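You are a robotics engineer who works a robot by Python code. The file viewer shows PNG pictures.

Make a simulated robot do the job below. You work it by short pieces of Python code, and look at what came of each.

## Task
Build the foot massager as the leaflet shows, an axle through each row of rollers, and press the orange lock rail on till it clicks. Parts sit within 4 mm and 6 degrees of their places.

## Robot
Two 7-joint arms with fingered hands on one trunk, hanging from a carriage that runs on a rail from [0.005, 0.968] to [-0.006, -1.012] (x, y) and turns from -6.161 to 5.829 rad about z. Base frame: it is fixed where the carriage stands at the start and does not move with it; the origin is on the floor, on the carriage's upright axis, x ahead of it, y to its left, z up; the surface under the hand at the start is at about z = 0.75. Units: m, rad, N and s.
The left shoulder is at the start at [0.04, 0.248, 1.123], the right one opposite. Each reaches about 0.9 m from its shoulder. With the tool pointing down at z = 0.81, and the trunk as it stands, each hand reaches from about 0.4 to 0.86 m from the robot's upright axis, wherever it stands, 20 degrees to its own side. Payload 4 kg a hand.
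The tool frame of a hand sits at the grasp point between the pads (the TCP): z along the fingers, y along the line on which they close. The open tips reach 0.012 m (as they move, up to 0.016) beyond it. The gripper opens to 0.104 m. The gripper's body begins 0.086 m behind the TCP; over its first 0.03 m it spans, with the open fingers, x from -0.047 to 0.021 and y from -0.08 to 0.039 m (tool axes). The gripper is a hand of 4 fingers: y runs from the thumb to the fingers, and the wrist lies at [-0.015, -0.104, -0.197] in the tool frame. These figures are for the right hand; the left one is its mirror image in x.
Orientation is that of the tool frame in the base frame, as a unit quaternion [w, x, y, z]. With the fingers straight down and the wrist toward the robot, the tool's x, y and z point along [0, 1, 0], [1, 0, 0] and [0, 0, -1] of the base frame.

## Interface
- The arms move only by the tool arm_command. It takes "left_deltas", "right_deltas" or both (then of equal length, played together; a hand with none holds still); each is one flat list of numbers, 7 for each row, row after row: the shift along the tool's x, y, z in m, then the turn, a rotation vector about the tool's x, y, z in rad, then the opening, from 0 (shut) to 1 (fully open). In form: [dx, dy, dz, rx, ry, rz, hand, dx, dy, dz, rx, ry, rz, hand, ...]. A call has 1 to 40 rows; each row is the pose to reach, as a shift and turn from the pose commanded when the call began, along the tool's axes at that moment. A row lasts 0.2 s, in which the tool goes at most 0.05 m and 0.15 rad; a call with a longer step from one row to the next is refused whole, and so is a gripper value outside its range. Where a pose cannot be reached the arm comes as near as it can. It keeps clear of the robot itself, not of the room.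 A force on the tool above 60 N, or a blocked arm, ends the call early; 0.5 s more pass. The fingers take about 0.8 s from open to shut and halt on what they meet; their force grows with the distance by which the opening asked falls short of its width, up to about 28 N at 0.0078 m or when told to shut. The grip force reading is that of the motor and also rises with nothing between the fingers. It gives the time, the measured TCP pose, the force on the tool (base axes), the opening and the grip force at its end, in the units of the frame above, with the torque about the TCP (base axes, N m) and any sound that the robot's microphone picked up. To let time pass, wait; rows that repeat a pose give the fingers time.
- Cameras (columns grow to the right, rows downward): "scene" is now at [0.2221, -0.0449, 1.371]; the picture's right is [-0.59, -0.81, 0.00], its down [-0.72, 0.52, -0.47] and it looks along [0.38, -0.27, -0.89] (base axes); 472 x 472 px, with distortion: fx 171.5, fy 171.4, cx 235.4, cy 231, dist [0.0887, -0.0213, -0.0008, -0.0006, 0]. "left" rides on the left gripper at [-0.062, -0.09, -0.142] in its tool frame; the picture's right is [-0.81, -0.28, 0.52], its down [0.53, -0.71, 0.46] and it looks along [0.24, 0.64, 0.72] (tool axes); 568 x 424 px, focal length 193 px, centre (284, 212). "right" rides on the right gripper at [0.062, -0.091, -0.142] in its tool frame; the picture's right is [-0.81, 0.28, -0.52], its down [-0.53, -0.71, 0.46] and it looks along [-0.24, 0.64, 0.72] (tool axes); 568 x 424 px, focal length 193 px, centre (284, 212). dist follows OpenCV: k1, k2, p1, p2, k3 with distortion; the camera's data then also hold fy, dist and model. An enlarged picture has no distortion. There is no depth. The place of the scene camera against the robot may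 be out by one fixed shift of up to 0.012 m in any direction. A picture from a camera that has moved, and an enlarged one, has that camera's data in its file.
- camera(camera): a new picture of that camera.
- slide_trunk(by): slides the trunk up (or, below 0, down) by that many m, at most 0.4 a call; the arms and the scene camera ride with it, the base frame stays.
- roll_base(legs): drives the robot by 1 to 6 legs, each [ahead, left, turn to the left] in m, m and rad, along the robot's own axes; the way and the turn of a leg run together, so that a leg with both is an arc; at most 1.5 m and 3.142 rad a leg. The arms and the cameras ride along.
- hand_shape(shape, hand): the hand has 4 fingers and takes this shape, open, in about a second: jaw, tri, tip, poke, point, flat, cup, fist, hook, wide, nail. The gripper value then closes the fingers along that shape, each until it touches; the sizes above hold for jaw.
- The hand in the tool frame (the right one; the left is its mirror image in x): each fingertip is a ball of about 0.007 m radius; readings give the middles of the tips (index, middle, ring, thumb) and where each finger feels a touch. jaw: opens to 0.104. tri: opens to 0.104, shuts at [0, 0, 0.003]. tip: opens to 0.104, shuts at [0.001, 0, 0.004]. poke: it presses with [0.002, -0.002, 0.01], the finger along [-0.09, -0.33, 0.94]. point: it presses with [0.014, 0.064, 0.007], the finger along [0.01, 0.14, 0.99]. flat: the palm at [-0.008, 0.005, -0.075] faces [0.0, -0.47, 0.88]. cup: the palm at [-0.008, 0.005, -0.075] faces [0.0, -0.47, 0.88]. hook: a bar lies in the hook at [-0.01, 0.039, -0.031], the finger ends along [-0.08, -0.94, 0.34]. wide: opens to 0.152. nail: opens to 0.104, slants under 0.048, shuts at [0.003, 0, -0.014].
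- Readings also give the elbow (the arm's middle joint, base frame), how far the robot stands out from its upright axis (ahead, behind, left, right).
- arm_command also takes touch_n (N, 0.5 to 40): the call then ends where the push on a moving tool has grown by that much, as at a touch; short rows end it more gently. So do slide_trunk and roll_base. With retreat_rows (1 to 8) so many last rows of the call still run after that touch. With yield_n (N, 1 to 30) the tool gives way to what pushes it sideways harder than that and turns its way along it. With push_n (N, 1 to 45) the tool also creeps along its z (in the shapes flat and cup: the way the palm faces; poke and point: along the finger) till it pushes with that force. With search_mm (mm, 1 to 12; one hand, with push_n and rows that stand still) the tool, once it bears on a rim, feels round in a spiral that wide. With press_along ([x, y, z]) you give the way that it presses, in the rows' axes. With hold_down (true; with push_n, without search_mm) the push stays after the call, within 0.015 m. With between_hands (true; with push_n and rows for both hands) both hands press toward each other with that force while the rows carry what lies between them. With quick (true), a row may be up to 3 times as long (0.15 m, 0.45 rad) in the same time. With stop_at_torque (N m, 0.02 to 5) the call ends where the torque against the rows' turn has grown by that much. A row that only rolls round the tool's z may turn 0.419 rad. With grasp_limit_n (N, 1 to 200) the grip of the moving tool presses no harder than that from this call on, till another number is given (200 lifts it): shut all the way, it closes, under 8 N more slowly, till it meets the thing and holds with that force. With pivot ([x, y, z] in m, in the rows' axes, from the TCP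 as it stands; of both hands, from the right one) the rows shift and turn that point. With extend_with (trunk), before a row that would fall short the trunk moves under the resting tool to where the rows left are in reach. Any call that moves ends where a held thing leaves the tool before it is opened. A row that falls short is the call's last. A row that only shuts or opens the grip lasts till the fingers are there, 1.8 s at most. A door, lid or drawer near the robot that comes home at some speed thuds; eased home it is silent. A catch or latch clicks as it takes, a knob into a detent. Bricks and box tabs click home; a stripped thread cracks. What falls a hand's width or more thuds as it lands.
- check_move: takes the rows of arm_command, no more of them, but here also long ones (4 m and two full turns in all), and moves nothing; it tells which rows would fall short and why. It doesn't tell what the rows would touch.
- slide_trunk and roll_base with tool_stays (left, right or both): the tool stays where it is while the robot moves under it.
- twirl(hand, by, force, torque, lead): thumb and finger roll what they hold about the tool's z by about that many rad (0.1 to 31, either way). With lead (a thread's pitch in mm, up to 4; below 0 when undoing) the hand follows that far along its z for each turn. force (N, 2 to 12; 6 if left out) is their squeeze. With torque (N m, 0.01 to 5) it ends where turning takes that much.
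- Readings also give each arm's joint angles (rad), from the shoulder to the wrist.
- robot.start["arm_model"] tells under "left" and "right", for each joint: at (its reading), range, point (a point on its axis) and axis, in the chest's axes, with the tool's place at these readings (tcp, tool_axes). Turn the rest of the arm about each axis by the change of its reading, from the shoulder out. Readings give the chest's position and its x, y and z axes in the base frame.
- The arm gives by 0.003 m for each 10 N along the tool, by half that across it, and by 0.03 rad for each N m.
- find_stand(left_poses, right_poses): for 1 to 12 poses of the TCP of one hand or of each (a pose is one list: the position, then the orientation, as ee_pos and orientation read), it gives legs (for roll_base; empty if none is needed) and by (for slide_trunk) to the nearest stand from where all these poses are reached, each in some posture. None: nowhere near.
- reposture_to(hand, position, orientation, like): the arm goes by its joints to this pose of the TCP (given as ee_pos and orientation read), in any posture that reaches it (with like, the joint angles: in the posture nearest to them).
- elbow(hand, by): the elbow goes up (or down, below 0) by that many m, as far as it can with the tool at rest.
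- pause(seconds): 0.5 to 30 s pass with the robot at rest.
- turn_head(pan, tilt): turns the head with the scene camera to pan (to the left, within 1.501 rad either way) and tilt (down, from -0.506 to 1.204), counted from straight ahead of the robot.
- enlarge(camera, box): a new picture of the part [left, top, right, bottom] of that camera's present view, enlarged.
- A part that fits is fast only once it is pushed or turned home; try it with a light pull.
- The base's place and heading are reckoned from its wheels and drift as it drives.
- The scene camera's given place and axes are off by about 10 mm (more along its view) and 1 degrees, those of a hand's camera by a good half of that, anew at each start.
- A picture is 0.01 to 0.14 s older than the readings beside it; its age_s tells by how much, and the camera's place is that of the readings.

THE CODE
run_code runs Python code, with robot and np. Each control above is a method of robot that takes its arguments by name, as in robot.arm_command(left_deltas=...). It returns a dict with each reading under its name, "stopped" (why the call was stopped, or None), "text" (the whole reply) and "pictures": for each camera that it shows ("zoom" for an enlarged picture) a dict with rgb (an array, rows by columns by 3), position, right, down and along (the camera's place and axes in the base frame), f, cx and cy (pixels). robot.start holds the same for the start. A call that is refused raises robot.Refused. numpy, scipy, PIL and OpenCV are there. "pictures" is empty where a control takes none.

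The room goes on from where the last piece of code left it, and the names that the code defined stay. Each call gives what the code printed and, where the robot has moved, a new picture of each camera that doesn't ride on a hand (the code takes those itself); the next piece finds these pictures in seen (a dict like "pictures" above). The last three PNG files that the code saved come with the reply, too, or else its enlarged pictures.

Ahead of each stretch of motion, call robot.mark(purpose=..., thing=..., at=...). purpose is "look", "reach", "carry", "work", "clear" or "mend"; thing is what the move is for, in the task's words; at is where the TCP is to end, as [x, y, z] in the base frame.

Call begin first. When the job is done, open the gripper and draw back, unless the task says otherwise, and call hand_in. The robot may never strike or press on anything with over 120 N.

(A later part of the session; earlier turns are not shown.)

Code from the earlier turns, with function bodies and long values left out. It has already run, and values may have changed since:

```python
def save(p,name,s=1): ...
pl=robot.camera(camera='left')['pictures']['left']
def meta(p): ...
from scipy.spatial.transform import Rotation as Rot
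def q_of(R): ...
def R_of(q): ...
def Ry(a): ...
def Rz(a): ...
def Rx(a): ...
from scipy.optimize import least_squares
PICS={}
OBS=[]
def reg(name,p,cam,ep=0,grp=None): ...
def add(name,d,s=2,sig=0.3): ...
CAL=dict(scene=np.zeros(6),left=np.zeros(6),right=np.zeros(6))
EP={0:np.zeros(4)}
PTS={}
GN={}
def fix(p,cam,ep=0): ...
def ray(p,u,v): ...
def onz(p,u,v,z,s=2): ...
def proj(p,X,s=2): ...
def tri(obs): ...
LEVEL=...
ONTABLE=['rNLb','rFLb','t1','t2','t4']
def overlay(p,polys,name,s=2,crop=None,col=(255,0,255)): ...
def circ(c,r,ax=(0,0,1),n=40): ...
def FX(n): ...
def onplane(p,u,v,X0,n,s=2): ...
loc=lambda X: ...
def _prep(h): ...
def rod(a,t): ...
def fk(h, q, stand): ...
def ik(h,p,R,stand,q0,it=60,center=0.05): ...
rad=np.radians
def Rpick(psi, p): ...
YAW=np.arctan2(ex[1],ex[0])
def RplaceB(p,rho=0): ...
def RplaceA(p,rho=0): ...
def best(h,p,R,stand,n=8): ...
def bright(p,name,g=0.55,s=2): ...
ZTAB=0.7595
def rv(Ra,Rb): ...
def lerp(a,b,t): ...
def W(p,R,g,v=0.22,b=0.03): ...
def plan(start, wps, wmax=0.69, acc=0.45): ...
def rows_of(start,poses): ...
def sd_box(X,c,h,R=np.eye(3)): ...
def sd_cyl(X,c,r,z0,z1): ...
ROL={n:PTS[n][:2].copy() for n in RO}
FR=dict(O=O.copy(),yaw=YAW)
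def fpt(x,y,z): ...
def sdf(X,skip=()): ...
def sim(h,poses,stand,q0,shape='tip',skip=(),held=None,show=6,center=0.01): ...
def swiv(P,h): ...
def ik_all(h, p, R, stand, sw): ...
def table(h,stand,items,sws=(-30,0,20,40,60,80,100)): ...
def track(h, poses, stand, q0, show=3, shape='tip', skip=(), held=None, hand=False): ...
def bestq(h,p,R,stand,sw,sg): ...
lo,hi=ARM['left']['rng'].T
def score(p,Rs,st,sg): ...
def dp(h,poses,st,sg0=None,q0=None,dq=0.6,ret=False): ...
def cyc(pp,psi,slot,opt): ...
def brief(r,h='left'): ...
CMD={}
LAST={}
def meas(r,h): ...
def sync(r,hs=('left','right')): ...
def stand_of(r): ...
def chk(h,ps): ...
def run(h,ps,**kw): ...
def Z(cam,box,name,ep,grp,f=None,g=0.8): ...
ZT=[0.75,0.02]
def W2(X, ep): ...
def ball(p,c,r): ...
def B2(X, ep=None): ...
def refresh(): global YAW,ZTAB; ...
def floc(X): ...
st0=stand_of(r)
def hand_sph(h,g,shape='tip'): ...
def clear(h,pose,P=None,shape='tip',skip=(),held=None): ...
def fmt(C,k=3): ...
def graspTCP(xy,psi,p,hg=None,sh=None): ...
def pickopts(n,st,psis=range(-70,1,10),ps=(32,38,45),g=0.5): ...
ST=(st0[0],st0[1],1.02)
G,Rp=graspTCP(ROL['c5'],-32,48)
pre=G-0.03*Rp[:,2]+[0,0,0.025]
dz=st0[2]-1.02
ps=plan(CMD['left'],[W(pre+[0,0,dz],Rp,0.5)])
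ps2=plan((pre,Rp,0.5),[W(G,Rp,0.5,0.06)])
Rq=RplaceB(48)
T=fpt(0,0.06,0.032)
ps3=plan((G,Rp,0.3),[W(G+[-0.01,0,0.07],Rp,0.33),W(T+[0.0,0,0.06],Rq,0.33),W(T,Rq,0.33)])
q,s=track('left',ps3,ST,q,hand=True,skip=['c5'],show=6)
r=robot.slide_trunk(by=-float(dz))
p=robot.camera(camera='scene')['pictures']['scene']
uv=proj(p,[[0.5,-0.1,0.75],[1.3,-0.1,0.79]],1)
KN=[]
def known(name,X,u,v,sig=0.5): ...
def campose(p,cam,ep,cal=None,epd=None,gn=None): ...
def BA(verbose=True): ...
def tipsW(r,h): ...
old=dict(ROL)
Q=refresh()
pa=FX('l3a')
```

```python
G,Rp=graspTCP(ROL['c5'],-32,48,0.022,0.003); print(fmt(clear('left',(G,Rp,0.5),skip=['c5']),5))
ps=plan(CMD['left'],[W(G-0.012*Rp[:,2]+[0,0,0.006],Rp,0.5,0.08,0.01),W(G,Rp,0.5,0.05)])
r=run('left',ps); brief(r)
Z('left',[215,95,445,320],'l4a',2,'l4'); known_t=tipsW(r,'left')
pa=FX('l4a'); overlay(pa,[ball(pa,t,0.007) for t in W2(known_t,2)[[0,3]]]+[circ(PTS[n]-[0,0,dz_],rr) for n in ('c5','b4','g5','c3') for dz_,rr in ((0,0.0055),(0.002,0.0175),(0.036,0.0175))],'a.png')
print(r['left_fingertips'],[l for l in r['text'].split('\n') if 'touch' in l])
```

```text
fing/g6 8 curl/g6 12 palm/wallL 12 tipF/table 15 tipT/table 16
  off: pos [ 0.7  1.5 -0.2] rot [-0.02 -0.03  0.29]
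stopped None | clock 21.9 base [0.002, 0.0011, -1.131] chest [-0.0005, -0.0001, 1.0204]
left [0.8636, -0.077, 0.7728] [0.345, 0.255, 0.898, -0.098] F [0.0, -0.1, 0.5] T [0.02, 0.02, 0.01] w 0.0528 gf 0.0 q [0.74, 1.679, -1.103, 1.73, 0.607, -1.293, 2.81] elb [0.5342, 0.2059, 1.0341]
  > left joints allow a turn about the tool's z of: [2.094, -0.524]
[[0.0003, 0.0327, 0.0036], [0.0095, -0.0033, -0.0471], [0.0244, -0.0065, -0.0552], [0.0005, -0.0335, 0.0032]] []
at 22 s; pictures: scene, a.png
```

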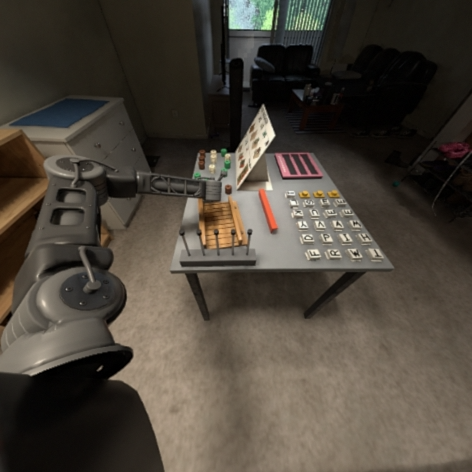

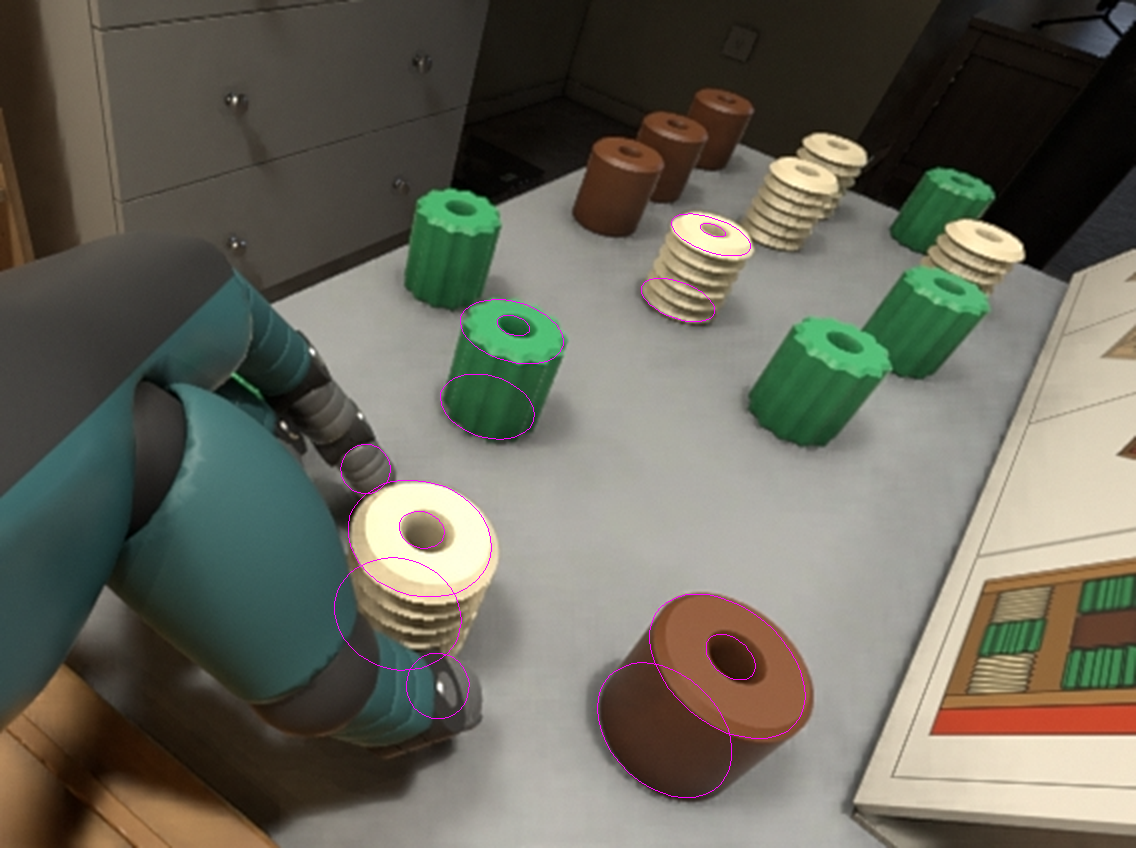

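```python
def camtool(p,r,h='left'):
    m=meas(r,h); Rc=np.stack([p['right'],p['down'],p['along']],1); return m[1].T@(p['position']-m[0]),m[1].T@Rc
print(camtool(pl,robot.start)); print(camtool(PICS['l4a']['p'],r))
c=robot.camera(camera='left'); print(c.keys()); print(meta(c['pictures']['left']),meta(PICS['l4a']['p']))
x,Rr,P,A=fk('left',r['left_joint angles'],stand_of(r)); print(x,r['left_ee_pos'],G)
r=run('left',[(G,Rp,0.0)],grasp_limit_n=10); brief(r); print(r['left_fingertips'])
Z('left',[270,190,350,290],'l5a',2,'l5'); print(camtool(PICS['l5a']['p'],r))
pa=FX('l5a'); overlay(pa,[ball(pa,t,0.007) for t in W2(tipsW(r,'left'),2)[[0,3]]]+[circ(PTS[n]-[0,0,dz_],rr) for n in ('c5',) for dz_,rr in ((0,0.0055),(0.002,0.0175),(0.036,0.0175))],'a.png')
```

```text
(array([-0.0635, -0.0908, -0.1436]), array([[-0.8108,  0.5323,  0.2436],
       [-0.2744, -0.7131,  0.6452],
       [ 0.5171,  0.4562,  0.7242]]))
(array([-0.0633, -0.0909, -0.1412]), array([[-0.8112,  0.5317,  0.243 ],
       [-0.2742, -0.7132,  0.6452],
       [ 0.5164,  0.4567,  0.7244]]))
dict_keys(['stopped', 'text', 'taken', 'pictures'])
{'position': array([ 0.7754, -0.1294,  0.9201]), 'right': array([ 0.6627, -0.7317,  0.1596]), 'down': array([-0.4507, -0.5599, -0.6952]), 'along': array([ 0.5981,  0.3888, -0.7008]), 'f': 193.0, 'cx': 284.0, 'cy': 212.0, 'age_s': 0.088} {'position': array([ 0.7754, -0.1294,  0.9201]), 'right': array([ 0.6627, -0.7317,  0.1596]), 'down': array([-0.4507, -0.5599, -0.6952]), 'along': array([ 0.5981,  0.3888, -0.7008]), 'f': 363.7, 'cx': 197.3, 'cy': 220.5, 'age_s': 0.088}
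[ 0.8631 -0.0776  0.7735] [0.8636, -0.077, 0.7728] [ 0.8629 -0.0785  0.773 ]
  off: pos [ 0.6  2.  -0.2] rot [-0.02 -0.03  0.29]
stopped None | clock 23.6 base [0.002, 0.0011, -1.131] chest [-0.0005, 0.0001, 1.0203]
left [0.8635, -0.0765, 0.7728] [0.345, 0.255, 0.898, -0.098] F [0.0, -0.2, 0.2] T [0.02, 0.01, 0.01] w 0.0296 gf 10.2 q [0.74, 1.681, -1.103, 1.731, 0.607, -1.292, 2.812] elb [0.5368, 0.2034, 1.0376]
  > left_mean force: [-0.12, -0.11, 0.13]
  > left_touch: [[-0.0007, 0.0156, 0.0052], -, -, [-0.002, -0.0186, 0.0032]]
  > right_mean force: [-0.17, 0.1, 0.04]
  > left joints allow a turn about the tool's z of: [2.094, -0.524]
[[0.0, 0.0208, 0.0039], [0.0089, -0.0036, -0.0527], [0.0247, -0.0073, -0.0611], [0.0, -0.0242, 0.0032]]
(array([-0.0633, -0.091 , -0.1411]), array([[-0.8112,  0.5319,  0.243 ],
       [-0.2743, -0.7131,  0.6452],
       [ 0.5165,  0.4567,  0.7243]]))
at 24 s; pictures: scene, a.png
```

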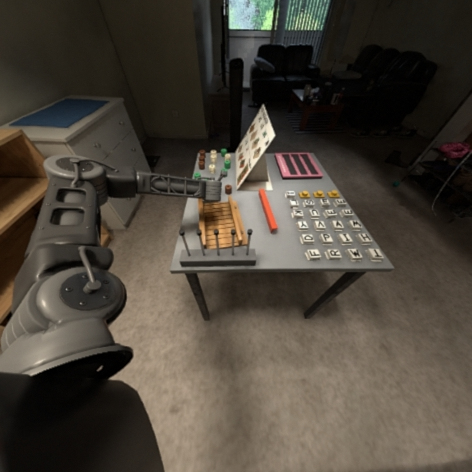

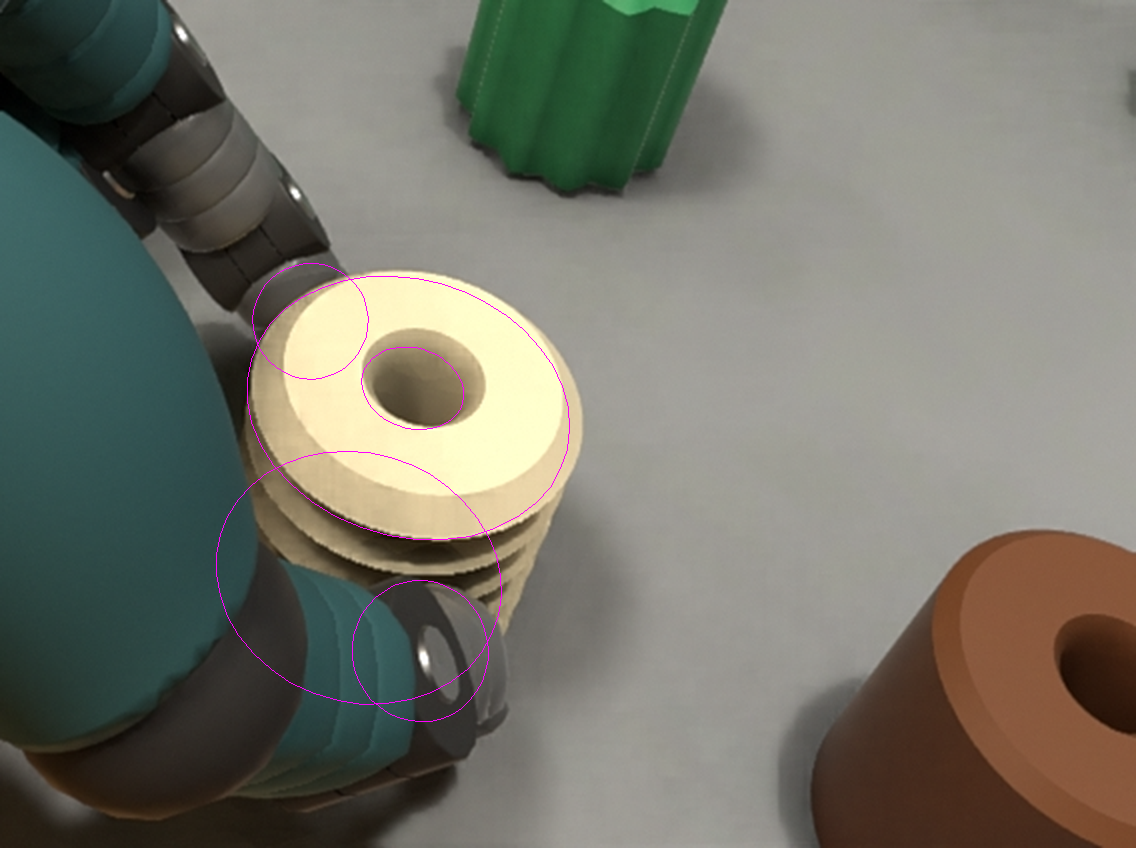

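```python
def fused(r,h='left',p=None):
    m=meas(r,h); x,Rr,P,A=fk(h,r[h+'_joint angles'],stand_of(r)); x=x+np.array([r['chest position'][0]+0.0004-0.0055*r['chest position'][1],0,0]); L=[m[0],x]
    if p is not None: L.append(p['position']-m[1]@np.array([-0.0625 if h=='left' else 0.0625,-0.0905,-0.142]))
    return np.mean(L,0),m[1],L
def Z(cam,box,name,ep,grp,f=None,g=0.8):
    p=robot.enlarge(camera=cam,box=[int(b) for b in box])['pictures']['zoom']
    if cam!='scene':
        x,R,L=fused(LAST['r'],cam,p); p=dict(p); p['position']=x+R@np.array([-0.0625 if cam=='left' else 0.0625,-0.0905,-0.142])
    reg(name,p,cam,ep,grp)
    if f: bright(p,f,g)
    return p
RH=0.0375; RR=0.0176
def inhand(r,R,xy,sh):
    t=np.array(r['left_fingertips'])[[0,3]].mean(0); a=R.T@np.array([0,0,-1.]); f=np.cross(a,[0,1,0]); f*=np.sign(f[2])
    h=(fused(r)[0]+R@t)[2]-ZTAB
    return t+sh*f+(h-RH/2)*a,a
cH,aH=inhand(r,Rp,ROL['c5'],0.005); print(cH,aH)
del ROL['c5']
Rq=RplaceB(48); T=fpt(0,0.0607,0.0253)-Rq@cH
ps=plan(CMD['left'],[W(G+[-0.005,0,0.065],Rp,0,0.15,0.04),W(T+[0.0,0,0.07],Rq,0,0.22,0.04),W(T+[0,0,0.025],Rq,0,0.12)])
print(chk('left',ps)); print(track('left',ps,stand_of(r),r['left_joint angles'],hand=True,show=4))
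robot.mark(purpose='carry',thing='cream roller',at=[float(x) for x in T])
r=run('left',ps); brief(r); print(fused(r)[2],ps[-1][0])
Z('left',[205,110,460,340],'l6a',2,'l6','a.png'); Z('scene',[180,175,280,275],'s6a',2,'s6','b.png');
```

```text
[-0.0015 -0.0017  0.0093] [0.6691 0.     0.7431]
every row is in reach
left fingertips at the last pose, as now bent (base frame): [[0.692, -0.109, 0.803], [0.673, -0.149, 0.848], [0.669, -0.145, 0.865], [0.648, -0.117, 0.804]]
(array([-0.7645,  2.2929,  0.2179,  1.7265,  1.4626, -1.7178,  1.4981]), 'n=17 bad [] marg [0.4 0.3 1.6 0.7 1.4 0.3 0.2] sw 43..85 | curl/g6 19@0 knuck/wallL 27@0 curl/wallL 27@0 palm/wallL 28@0')
  off: pos [ 0.  -0.5 -2. ] rot [0.03 0.08 0.04]
stopped None | clock 28.4 base [0.002, 0.0011, -1.131] chest [-0.0003, 0.0003, 1.0214]
left [0.6713, -0.1156, 0.8045] [-0.308, 0.598, 0.69, 0.266] F [0.4, -0.3, -1.0] T [-0.01, -0.05, -0.02] w 0.0288 gf 10.0 q [-0.784, 2.26, 0.255, 1.724, 1.435, -1.745, 1.499] elb [0.5364, 0.0188, 1.1523]
  > left_touch: [[-0.0018, 0.0174, 0.0047], -, -, [-0.0026, -0.0185, 0.0046]]
  > left joints allow a turn about the tool's z of: [2.793, -0.873]
[array([ 0.6713, -0.1156,  0.8045]), array([ 0.671 , -0.1147,  0.8046])] [ 0.6713 -0.1151  0.8065]
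at 28 s; pictures: scene, a.png, b.png
```

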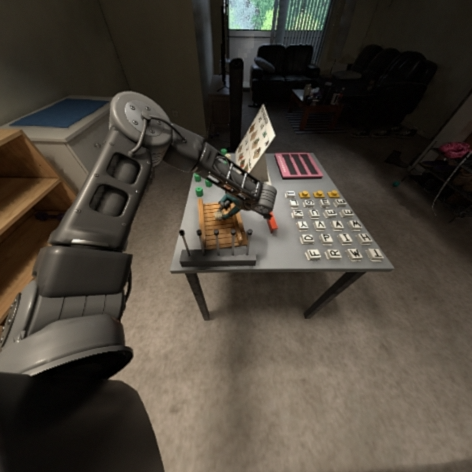

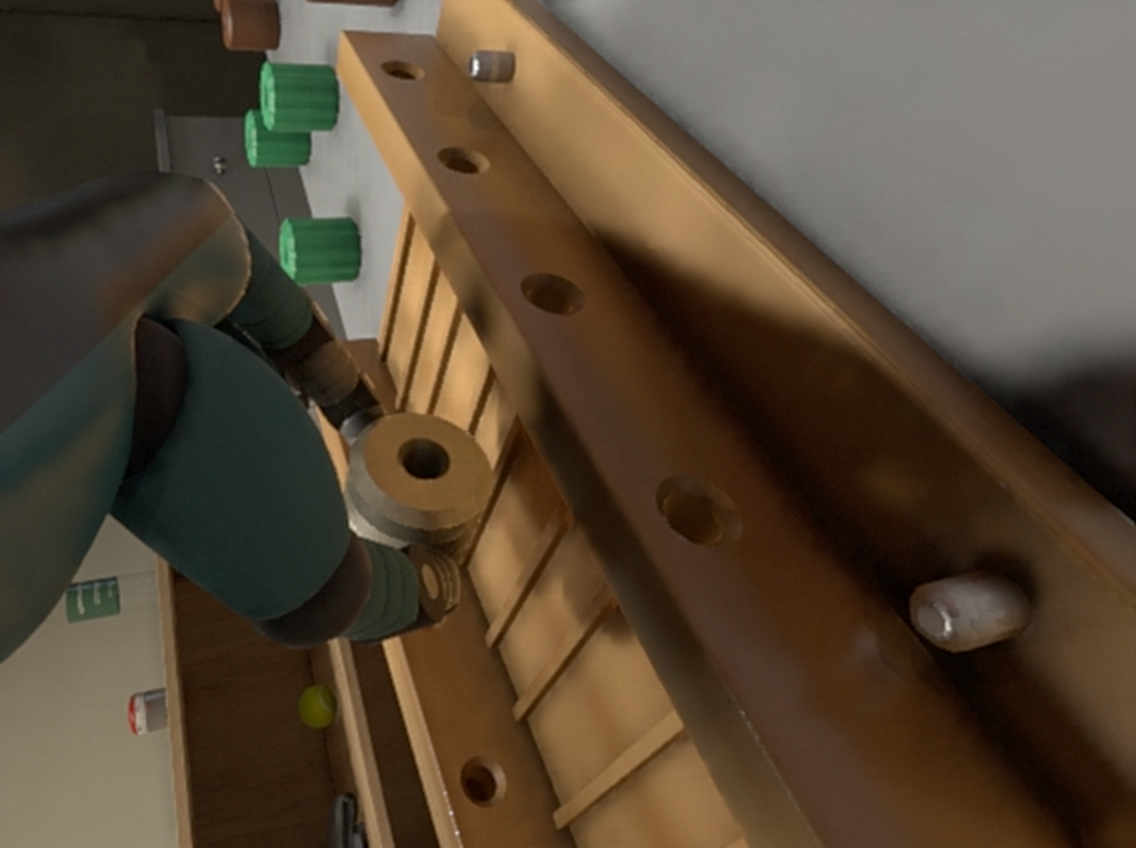

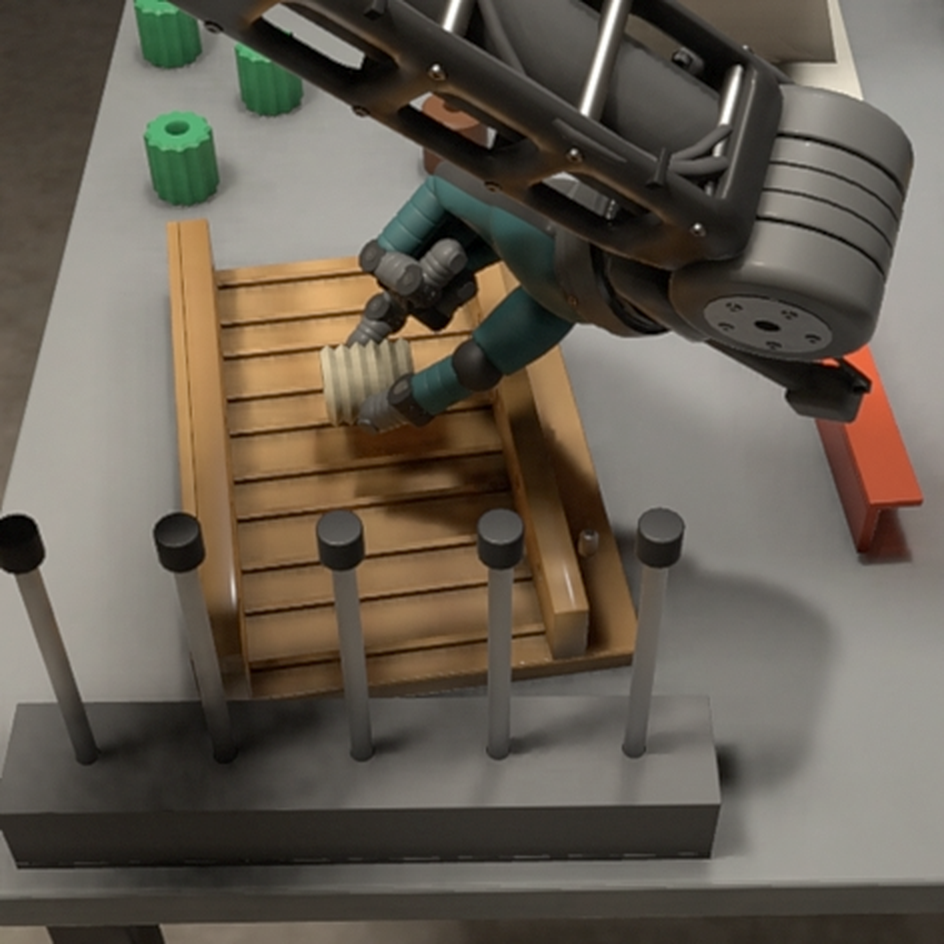

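```python
def usefused(name,r):
    p=dict(PICS[name]['p']); x,R,L=fused(r,'left',p); p['position']=x+R@np.array([-0.0625,-0.0905,-0.142]); PICS[name]['p']=p
add('l6a',dict(Rfo=(342,31),Df=(476,66),Dn=(931,621),g6=(288,250),g5=(267,96)),sig=0.4)
add('s6a',dict(Lfo=(167,222),Lfi=(207,218),Rni=(554,614),Rno=(588,609),Dn=(591,536),g6=(177,127),rNL=(867,504),rNR=(923,501),rNLb=(860,554),ax2=(177,529),ax3=(340,527),ax4=(500,526),ax5=(661,524)))
add('l4a',dict(b1=(727,99),b2=(678,124),b3=(631,152),c1=(839,145),c2=(808,171),c3=(715,229),g1=(964,180),c4=(990,234),g2=(950,285),g3=(844,342),g4=(460,208),g5=(518,327),c5=(426,531),b4=(737,659),leafN=(854,811)))
usefused('l4a',dict(LAST['r'],**{'left_ee_pos':[0.8636,-0.077,0.7728],'left_orientation':[0.345,0.255,0.898,-0.098],'left_joint angles':[0.74,1.679,-1.103,1.73,0.607,-1.293,2.81],'chest position':[-0.0005,-0.0001,1.0204]}))
KN[:]=[]; p=PICS['l3a']['p']; R3=R_of([0.345,0.259,0.897,-0.1]); known('l3a',p['position']+R3@(np.array([0.0003,0.0327,0.0036])-[-0.0625,-0.0905,-0.142]),373,473,0.6)
BA(); Q=refresh(); print(ZTAB,np.degrees(YAW),FR['O'],Q['g6'][2]-ZTAB,{n:floc(Q[n]) for n in ['Df','Dn','Lfi','Lfo','Rfi','Rfo','Rni','Bf']})
def F2(name): P=PICS[name]; R,t=campose(P['p'],P['cam'],0); q=dict(P['p']); q.update(position=t,right=R[:,0],down=R[:,1],along=R[:,2]); return q  # in that epoch's reported frame
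ey=Rz(FR['yaw'])[:,1]
for uv in [(402,70),(464,160),(553,293),(698,511)]: print('HRo',floc(onplane(F2('l6a'),*uv,fpt(0,-0.013,0),ey)))
print('HL',floc(onplane(F2('l6a'),484,781,fpt(0,0.1213,0),ey)))
for uv in [(486,640),(514,713),(554,818)]: print('rib',floc(onplane(F2('l6a'),*uv,fpt(0,0.1213,0),ey)))
def rollerpoly(c,a): return [circ(c+a*s*(RH/2-0.002),RR,a) for s in (-1,1)]+[circ(c-a*RH/2,0.006,a)]
def framepoly():
    L=0.1325; pol=[]
    for y0,y1 in ((0,-0.013),(0.1213,0.139)): pol.append(np.array([fpt(-L,y0,0.0403),fpt(L,y0,0.0403),fpt(L,y1,0.0403),fpt(-L,y1,0.0403),fpt(-L,y0,0.0403)]))
    return pol
x,R,_=fused(LAST['r']); c=x+R@cH; a=R@aH; print(floc(c))
overlay(F2('l6a'),rollerpoly(c,a)+framepoly(),'a.png'); overlay(F2('s6a'),rollerpoly(c,a)+framepoly(),'b.png',4,(200,300,1300,1400))
```

```text
zt 0.7512 rms 0.179 {'scene': array([ 0.001 , -0.0009, -0.0063, -0.0031,  0.0134, -0.012 ]), 'left': array([-0.0007,  0.0028, -0.0071,  0.0065, -0.0082,  0.0071]), 'right': array([-0.006 ,  0.0056,  0.0002, -0.002 ,  0.0019,  0.0041]), 'shift': array([-0.009 , -0.0052,  0.0012])} {0: array([0., 0., 0., 0.]), 2: array([-0.0003, -0.0017,  0.0001,  0.0016])}
[('pl', 't1', [0.62, 1.01]), ('s2a', 'Bn', [0.8, 0.01]), ('l3a', 'Lfo', [-0.54, -0.92]), ('l3a', 'known', [-0.5, 1.51])]
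0.7510875076207579 8.198967221948239 [ 0.6778 -0.1689  0.792 ] 0.03645486403024567 {'Df': array([ 0.0774, -0.0259,  0.0201]), 'Dn': array([-0.0791, -0.026 ,  0.0208]), 'Lfi': array([0.1336, 0.1226, 0.0411]), 'Lfo': array([0.134 , 0.1402, 0.0402]), 'Rfi': array([ 0.1334, -0.0003,  0.041 ]), 'Rfo': array([ 0.1334, -0.013 ,  0.0414]), 'Rni': array([-0.1334,  0.0003,  0.0409]), 'Bf': array([ 0.1344, -0.0384,  0.008 ])}
HRo [ 0.104  -0.013   0.0305]
HRo [ 0.052 -0.013  0.03 ]
HRo [-0.0002 -0.013   0.0301]
HRo [-0.0527 -0.013   0.0303]
HL [-0.0534  0.1213  0.0308]
rib [-0.0147  0.1213  0.0148]
rib [-0.0381  0.1213  0.0148]
rib [-0.0669  0.1213  0.0148]
[-0.0006  0.06    0.0461]
at 28 s; pictures: a.png, b.png
```

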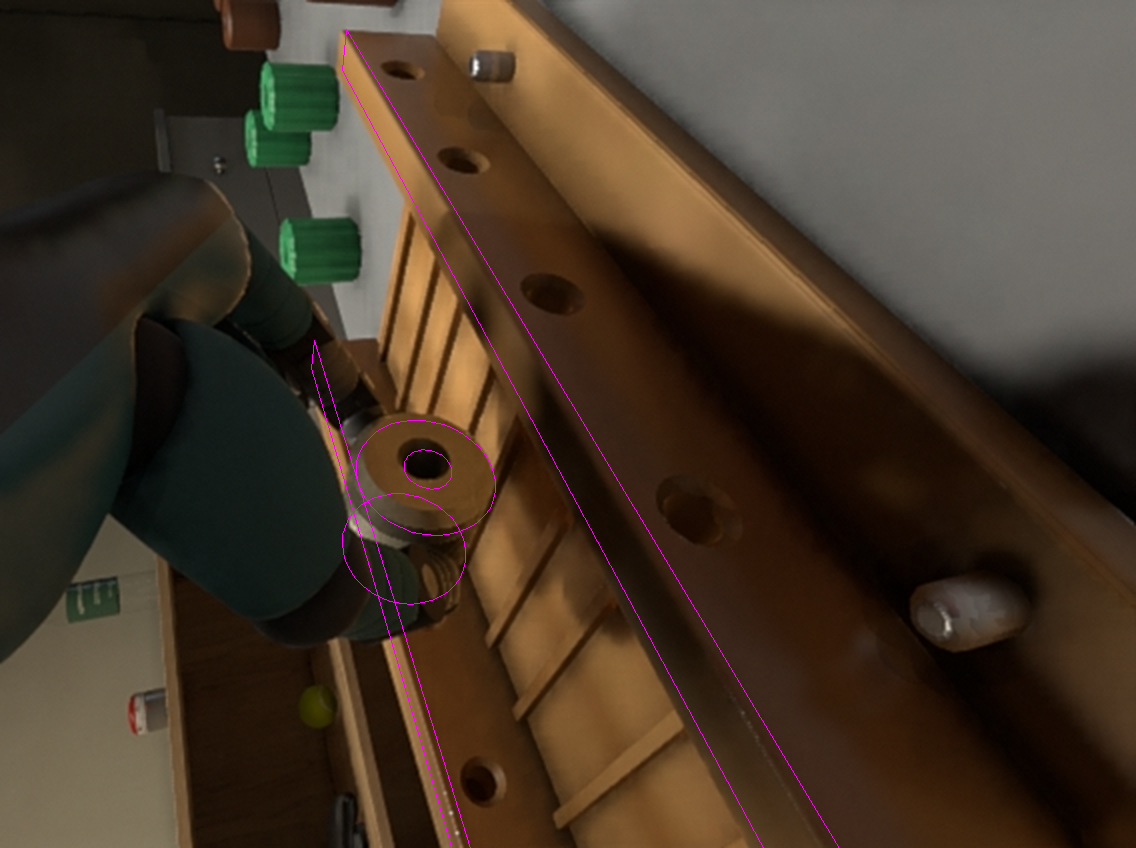

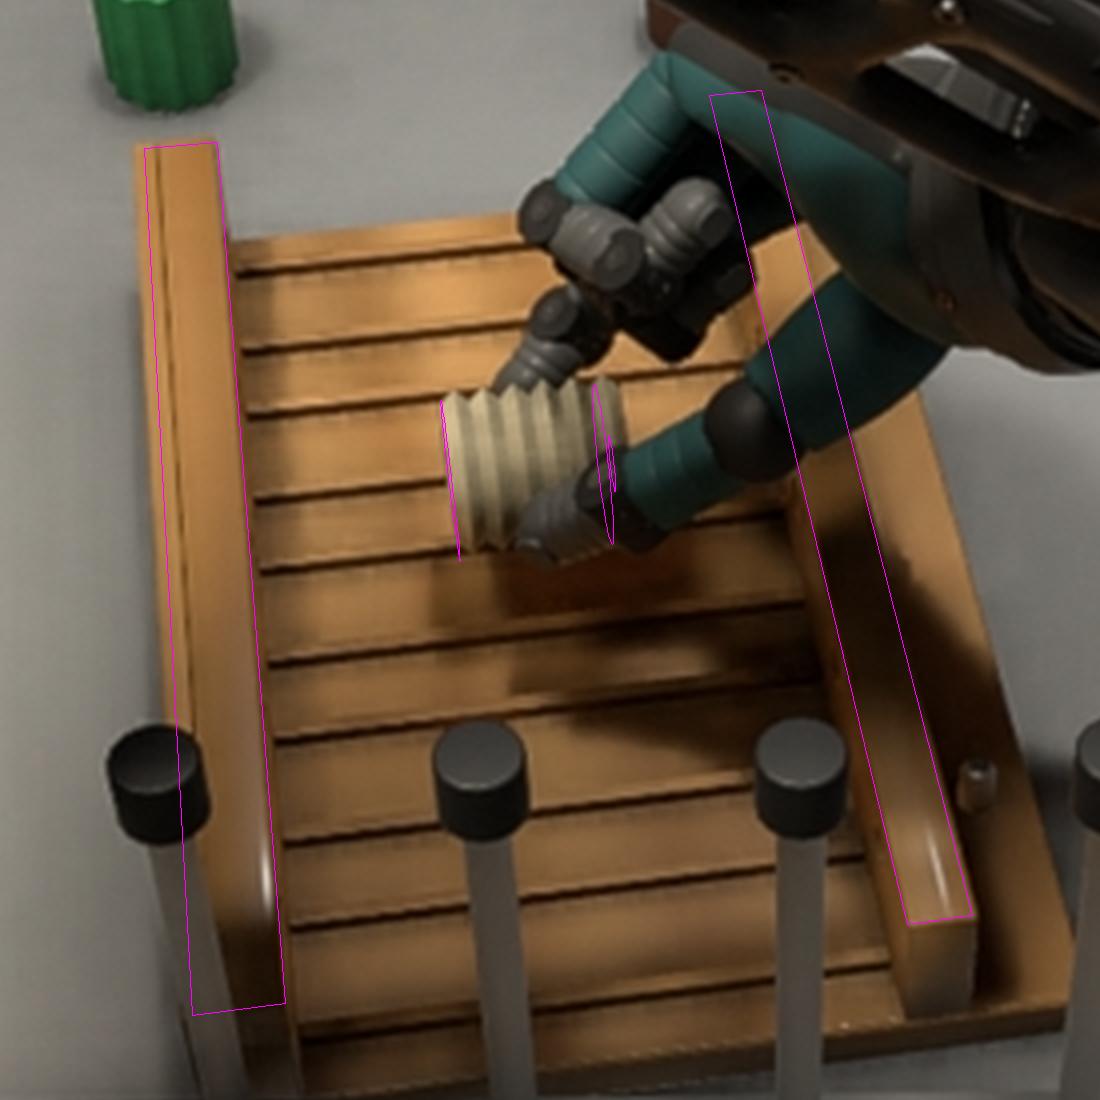

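```python
WIN=0.1225; PITCH=0.052
def framepoly():
    L=0.1334; pol=[]
    for y0,y1 in ((0,-0.013),(WIN,WIN+0.018)): pol.append(np.array([fpt(-L,y0,0.041),fpt(L,y0,0.041),fpt(L,y1,0.041),fpt(-L,y1,0.041),fpt(-L,y0,0.041)]))
    return pol
cH=cH-0.0013*aH+np.array([0,0.0008,0])
def tcp_for(row,y,z,R): return fpt((row-3)*PITCH,y,z)-R@cH
x,R,_=fused(LAST['r']); bias=CMD['left'][0]-x; print(bias)
Rq=RplaceB(48); T1=tcp_for(3,WIN/2,0.033,Rq)+bias*0.5; T2=tcp_for(3,WIN/2,0.0235,Rq)+bias*0.5
ps=plan(CMD['left'],[W(T1,Rq,0,0.04,0.002),W(T2,Rq,0,0.007)]); print(len(ps))
r=run('left',ps,touch_n=2); brief(r); x,R,L=fused(r); print(floc(x+R@cH),L)
Z('scene',[195,195,255,255],'s7a',2,'s7'); overlay(F2('s7a'),rollerpoly(x+R@cH,R@aH)+framepoly(),'b.png')
Z('left',[230,170,400,330],'l7a',2,'l7','a.png',0.6);
```

```text
[0.0001 0.0001 0.0019]
9
  off: pos [ 1.7 -1.   2.3] rot [-0.14 -0.03  0.23]
stopped stopped in row 9 (left hand): the force on the tool changed by as much as was asked; the commanded pose now lies on the row's line, as far along as the tool got | clock 30.9 base [0.002, 0.0011, -1.131] chest [-0.0002, 0.0002, 1.0213]
left [0.6724, -0.1136, 0.7852] [-0.307, 0.597, 0.692, 0.265] F [-0.5, -0.7, 2.3] T [0.01, 0.01, 0.01] w 0.0288 gf 10.0 q [-0.833, 2.26, 0.26, 1.714, 1.426, -1.717, 1.525] elb [0.5389, 0.0163, 1.1446]
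  > left_touch: [[-0.0009, 0.0176, 0.0037], -, -, [-0.001, -0.0187, 0.0038]]
  > left joints allow a turn about the tool's z of: [2.793, -0.873]
  > stopped in row 9 (left hand): the force on the tool changed by as much as was asked; the commanded pose now lies on the row's line, as far along as the tool got
[0.0014 0.0605 0.0268] [array([ 0.6724, -0.1136,  0.7852]), array([ 0.6719, -0.1128,  0.7853])]
at 31 s; pictures: scene, b.png, a.png
```

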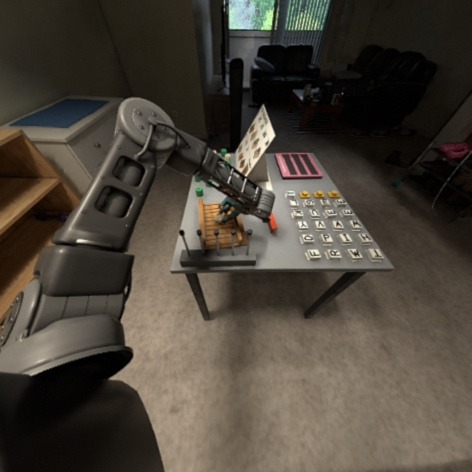

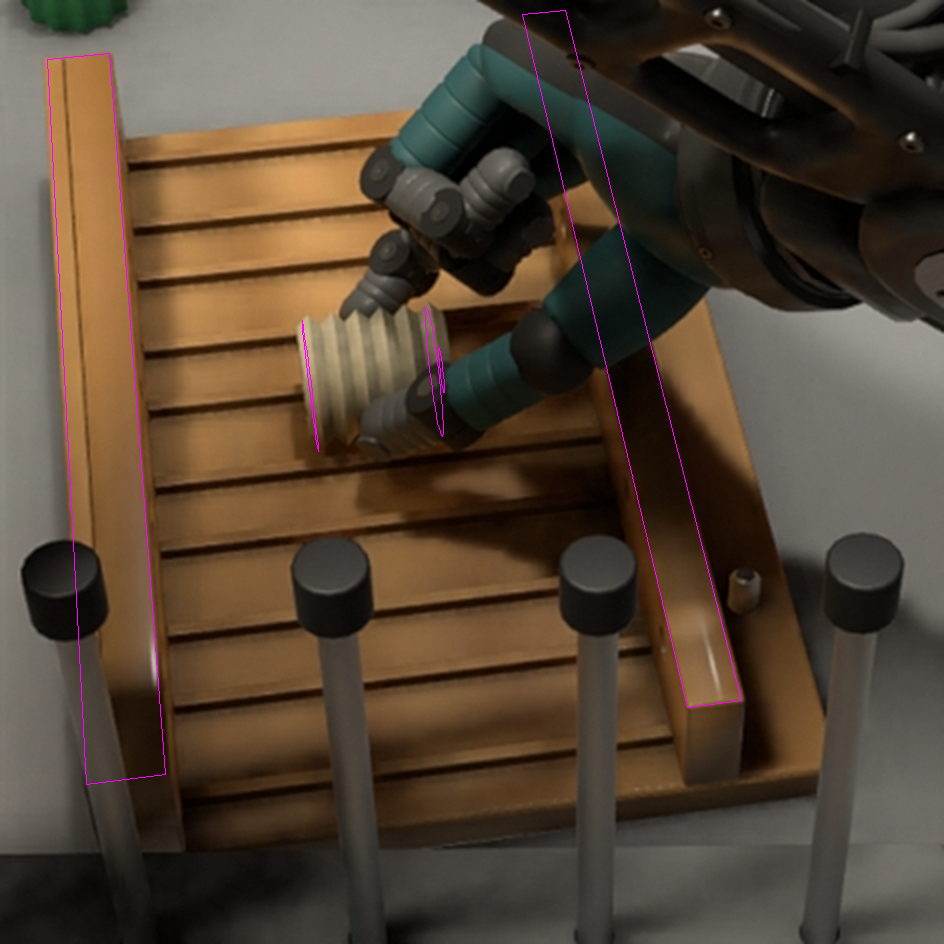

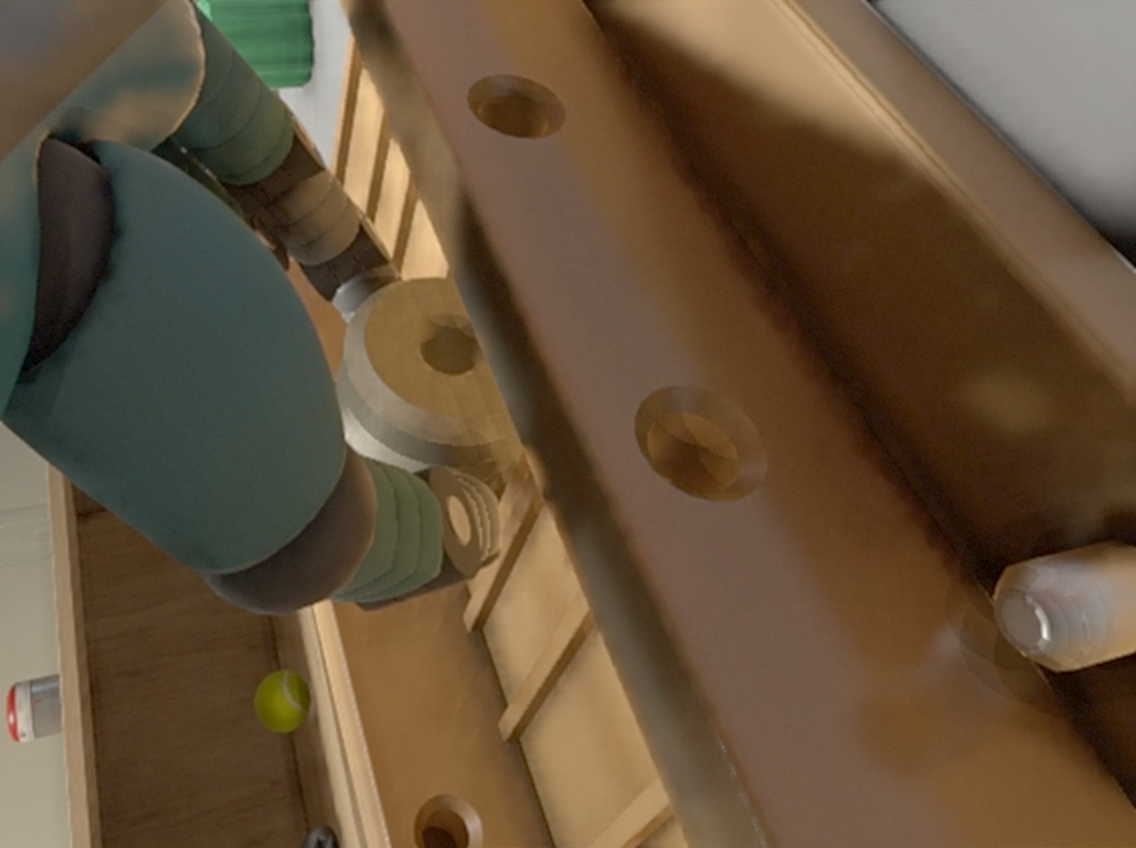

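```python
def run(h,ps,**kw):
    r=None
    for i in range(0,len(ps),40):
        part=ps[i:i+40]; s0=CMD[h]
        r=robot.arm_command(**{h+'_deltas':rows_of(CMD[h],part)},**kw); LAST['r']=r
        if r['stopped']:
            onstop(h,r,s0,part); break
        CMD[h]=part[-1]
    m=fused(r,h); print('  off: pos',np.round((m[0]-ps[-1][0])*1000,1),'rot',np.round(np.degrees(Rot.from_matrix(m[1]@ps[-1][1].T).as_rotvec()),2))
    return r
import re
def onstop(h,r,s0,part):
    m=fused(r,h); mm=re.search(r'row (\d+)',r['stopped'])
    if "row's line" in r['stopped'] and mm:
        k=int(mm.group(1)); a=([s0]+part)[k-1]; b=part[k-1]; d=b[0]-a[0]; t=(m[0]-a[0])@d/max(d@d,1e-12)
        CMD[h]=(a[0]+t*d,lerp(a,b,float(np.clip(t,0,1)))[1],b[2])
    else: CMD[h]=(m[0],m[1],part[-1][2] if not mm else part[min(int(mm.group(1)),len(part))-1][2])
onstop('left',r,ps[0],ps[1:]+ps[-1:]) if False else None
x=fused(r)[0]; CMD['left']=(np.r_[T2[:2],x[2]],Rq,0); print(CMD['left'][0],x)
ST=stand_of(r)
def pickopts(n,st,psis=range(-70,1,10),ps=(32,38,45),g=0.5,hg=0.023):
    for p in ps:
        for psi in psis:
            G,R=graspTCP(ROL[n],psi,p,hg,0.004); C={k:v for k,v in clear('left',(G,R,g),skip=[n]).items() if k[1]!='table' or k[0] not in('tipF','tipT')}
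            o=[(np.delete(np.minimum(q-lo,hi-q),3).min(),q[3]) for sw in (60,75,90,105) for q in ik_all('left',G,R,st,rad(sw)) if q[5]<0]
            mg=max(o+[(-1,0)])
            if mg[0]>0 and min(C.values())>-0.002: print(n,'p',p,'psi',psi,'mg %.2f q4 %.2f'%mg,fmt(C))
print(ROL['c3']); pickopts('c3',ST,range(-65,-10,5),(34,38,42),hg=0.026)
```

```text
[ 0.6707 -0.1126  0.7852] [ 0.6721 -0.1132  0.7852]
[ 1.09   -0.0583]
c3 p 34 psi -55 mg 1.42 q4 0.29 palm/g4 3 fing/b3 7 curl/table 15
c3 p 34 psi -50 mg 1.31 q4 0.46 palm/g4 -1 fing/b3 9 curl/table 15
c3 p 38 psi -50 mg 1.41 q4 0.39 palm/g4 5 fing/b3 9 curl/table 19
c3 p 38 psi -45 mg 1.14 q4 0.46 palm/g4 4 fing/b3 10 knuck/g4 16
c3 p 38 psi -40 mg 0.96 q4 0.48 palm/g4 4 knuck/g4 10 fing/b3 11
c3 p 38 psi -35 mg 0.83 q4 0.46 palm/g4 4 knuck/g4 5 fing/b3 13
c3 p 38 psi -30 mg 0.73 q4 0.39 knuck/g4 1 palm/g4 5 fing/b3 16
c3 p 42 psi -50 mg 1.48 q4 0.21 fing/b3 9 palm/g4 12 curl/b3 19
c3 p 42 psi -45 mg 1.28 q4 0.35 fing/b3 10 palm/g4 11 tipF/b3 18
c3 p 42 psi -40 mg 1.10 q4 0.37 palm/g4 10 fing/b3 11 knuck/g4 14
c3 p 42 psi -35 mg 0.98 q4 0.32 knuck/g4 10 palm/g4 11 fing/b3 13
at 31 s; pictures: none, as the robot has not moved
```

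```python
def cat(h,*legs):
    pass
P0=CMD['left']
robot.mark(purpose='clear',thing='cream roller',at=[float(x) for x in P0[0]+[0,-0.02,0.06]])
r=run('left',[(P0[0],P0[1],0.44)]); brief(r)
G,Rp=graspTCP(ROL['c3'],-42,41,0.026,0.004); pre=G-0.025*Rp[:,2]+[0,0,0.025]
ps=plan(CMD['left'],[W(P0[0]-0.02*P0[1][:,2]+[0,0,0.045],P0[1],0.46,0.12,0.03),W([0.93,-0.04,ZTAB+0.125],lerp((G,P0[1],0),(G,Rp,0),0.8)[1],0.5,0.23,0.06),W(pre,Rp,0.5,0.2)])
print(chk('left',ps)); print(track('left',ps,stand_of(r),r['left_joint angles'],hand=True,show=6))
Z('scene',[195,195,255,255],'s8a',2,'s8'); overlay(F2('s8a'),rollerpoly(fpt(0,WIN/2,0.027),ey)+framepoly(),'b.png')
```

```text
off: pos [ 1.1 -0.5 -0.4] rot [-0.24 -0.08  0.12]
stopped None | clock 32.3 base [0.002, 0.0011, -1.131] chest [-0.0002, 0.0003, 1.0213]
left [0.6723, -0.1134, 0.7849] [-0.306, 0.598, 0.692, 0.265] F [-0.7, -1.1, 0.0] T [-0.03, -0.04, -0.01] w 0.0448 gf 0.0 q [-0.833, 2.26, 0.26, 1.716, 1.426, -1.716, 1.525] elb [0.5389, 0.0163, 1.1446]
  > left_mean force: [-0.05, 0.25, 0.27]
  > right_mean force: [0.1, 0.18, 0.08]
  > left joints allow a turn about the tool's z of: [2.793, -0.873]
every row is in reach
left fingertips at the last pose, as now bent (base frame): [[1.094, -0.02, 0.818], [1.038, -0.016, 0.844], [1.023, -0.007, 0.838], [1.053, -0.065, 0.818]]
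(array([-1.119 ,  1.8892,  0.3869,  0.7378,  1.217 , -0.4473,  2.3325]), 'n=17 bad [] marg [0.  0.3 2.  0.7 1.4 0.2 0.7] sw 44..73 | fing/wallR 29@0 tipF/c3 30@16 tipT/c3 31@16 thumb/wallR 31@0 tipF/b3 31@16 tipF/base 33@0')
at 32 s; pictures: scene, b.png
```

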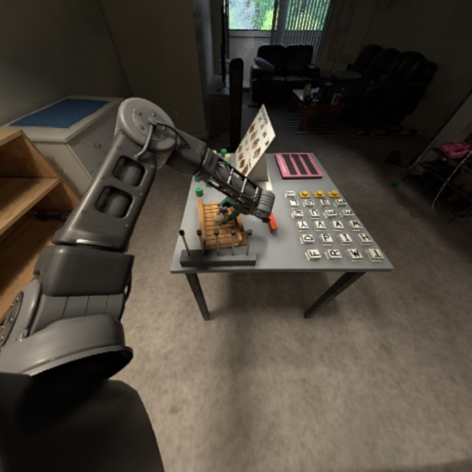

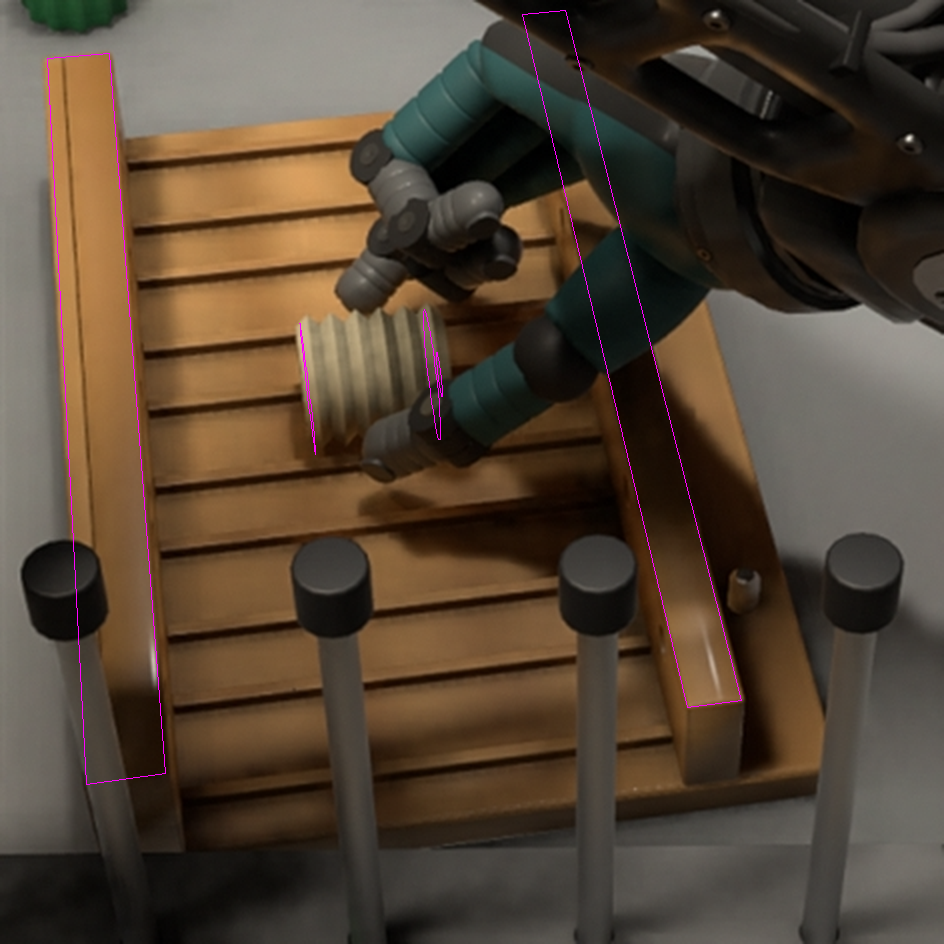

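```python
print(chk('left',ps+plan(ps[-1],[W(G,Rp,0.5,0.06)])))
robot.mark(purpose='reach',thing='cream roller',at=[float(x) for x in G])
r=run('left',ps); brief(r)
Z('left',[225,110,445,320],'l9a',2,'l9')
def standpoly(xy): c=np.r_[xy,ZTAB]; return [circ(c+[0,0,0.0372],0.006),circ(c+[0,0,0.0355],RR),circ(c+[0,0,0.002],RR)]
overlay(F2('l9a'),sum([standpoly(ROL[n]) for n in ROL],[]),'a.png')
Z('scene',[195,195,255,255],'s9a',2,'s9'); overlay(F2('s9a'),rollerpoly(fpt(0,WIN/2,0.027),ey)+framepoly(),'b.png')
```

```text
every row is in reach
left fingertips at the last pose, as now bent (base frame): [[1.108, -0.033, 0.776], [1.052, -0.029, 0.803], [1.037, -0.019, 0.797], [1.067, -0.078, 0.777]]
  off: pos [-0.4 -0.8 -1.8] rot [0.16 0.09 0.18]
stopped None | clock 36.2 base [0.002, 0.0011, -1.131] chest [0.0001, -0.0014, 1.0194]
left [1.071, -0.0417, 0.8188] [0.386, 0.325, 0.85, -0.147] F [-0.6, 0.0, 0.5] T [0.01, 0.01, -0.01] w 0.0516 gf 0.0 q [0.649, 1.26, -0.4, 0.747, 0.525, -0.74, 1.918] elb [0.556, 0.1183, 0.9473]
  > left joints allow a turn about the tool's z of: [1.222, -0.349]
at 36 s; pictures: scene, a.png, b.png
```

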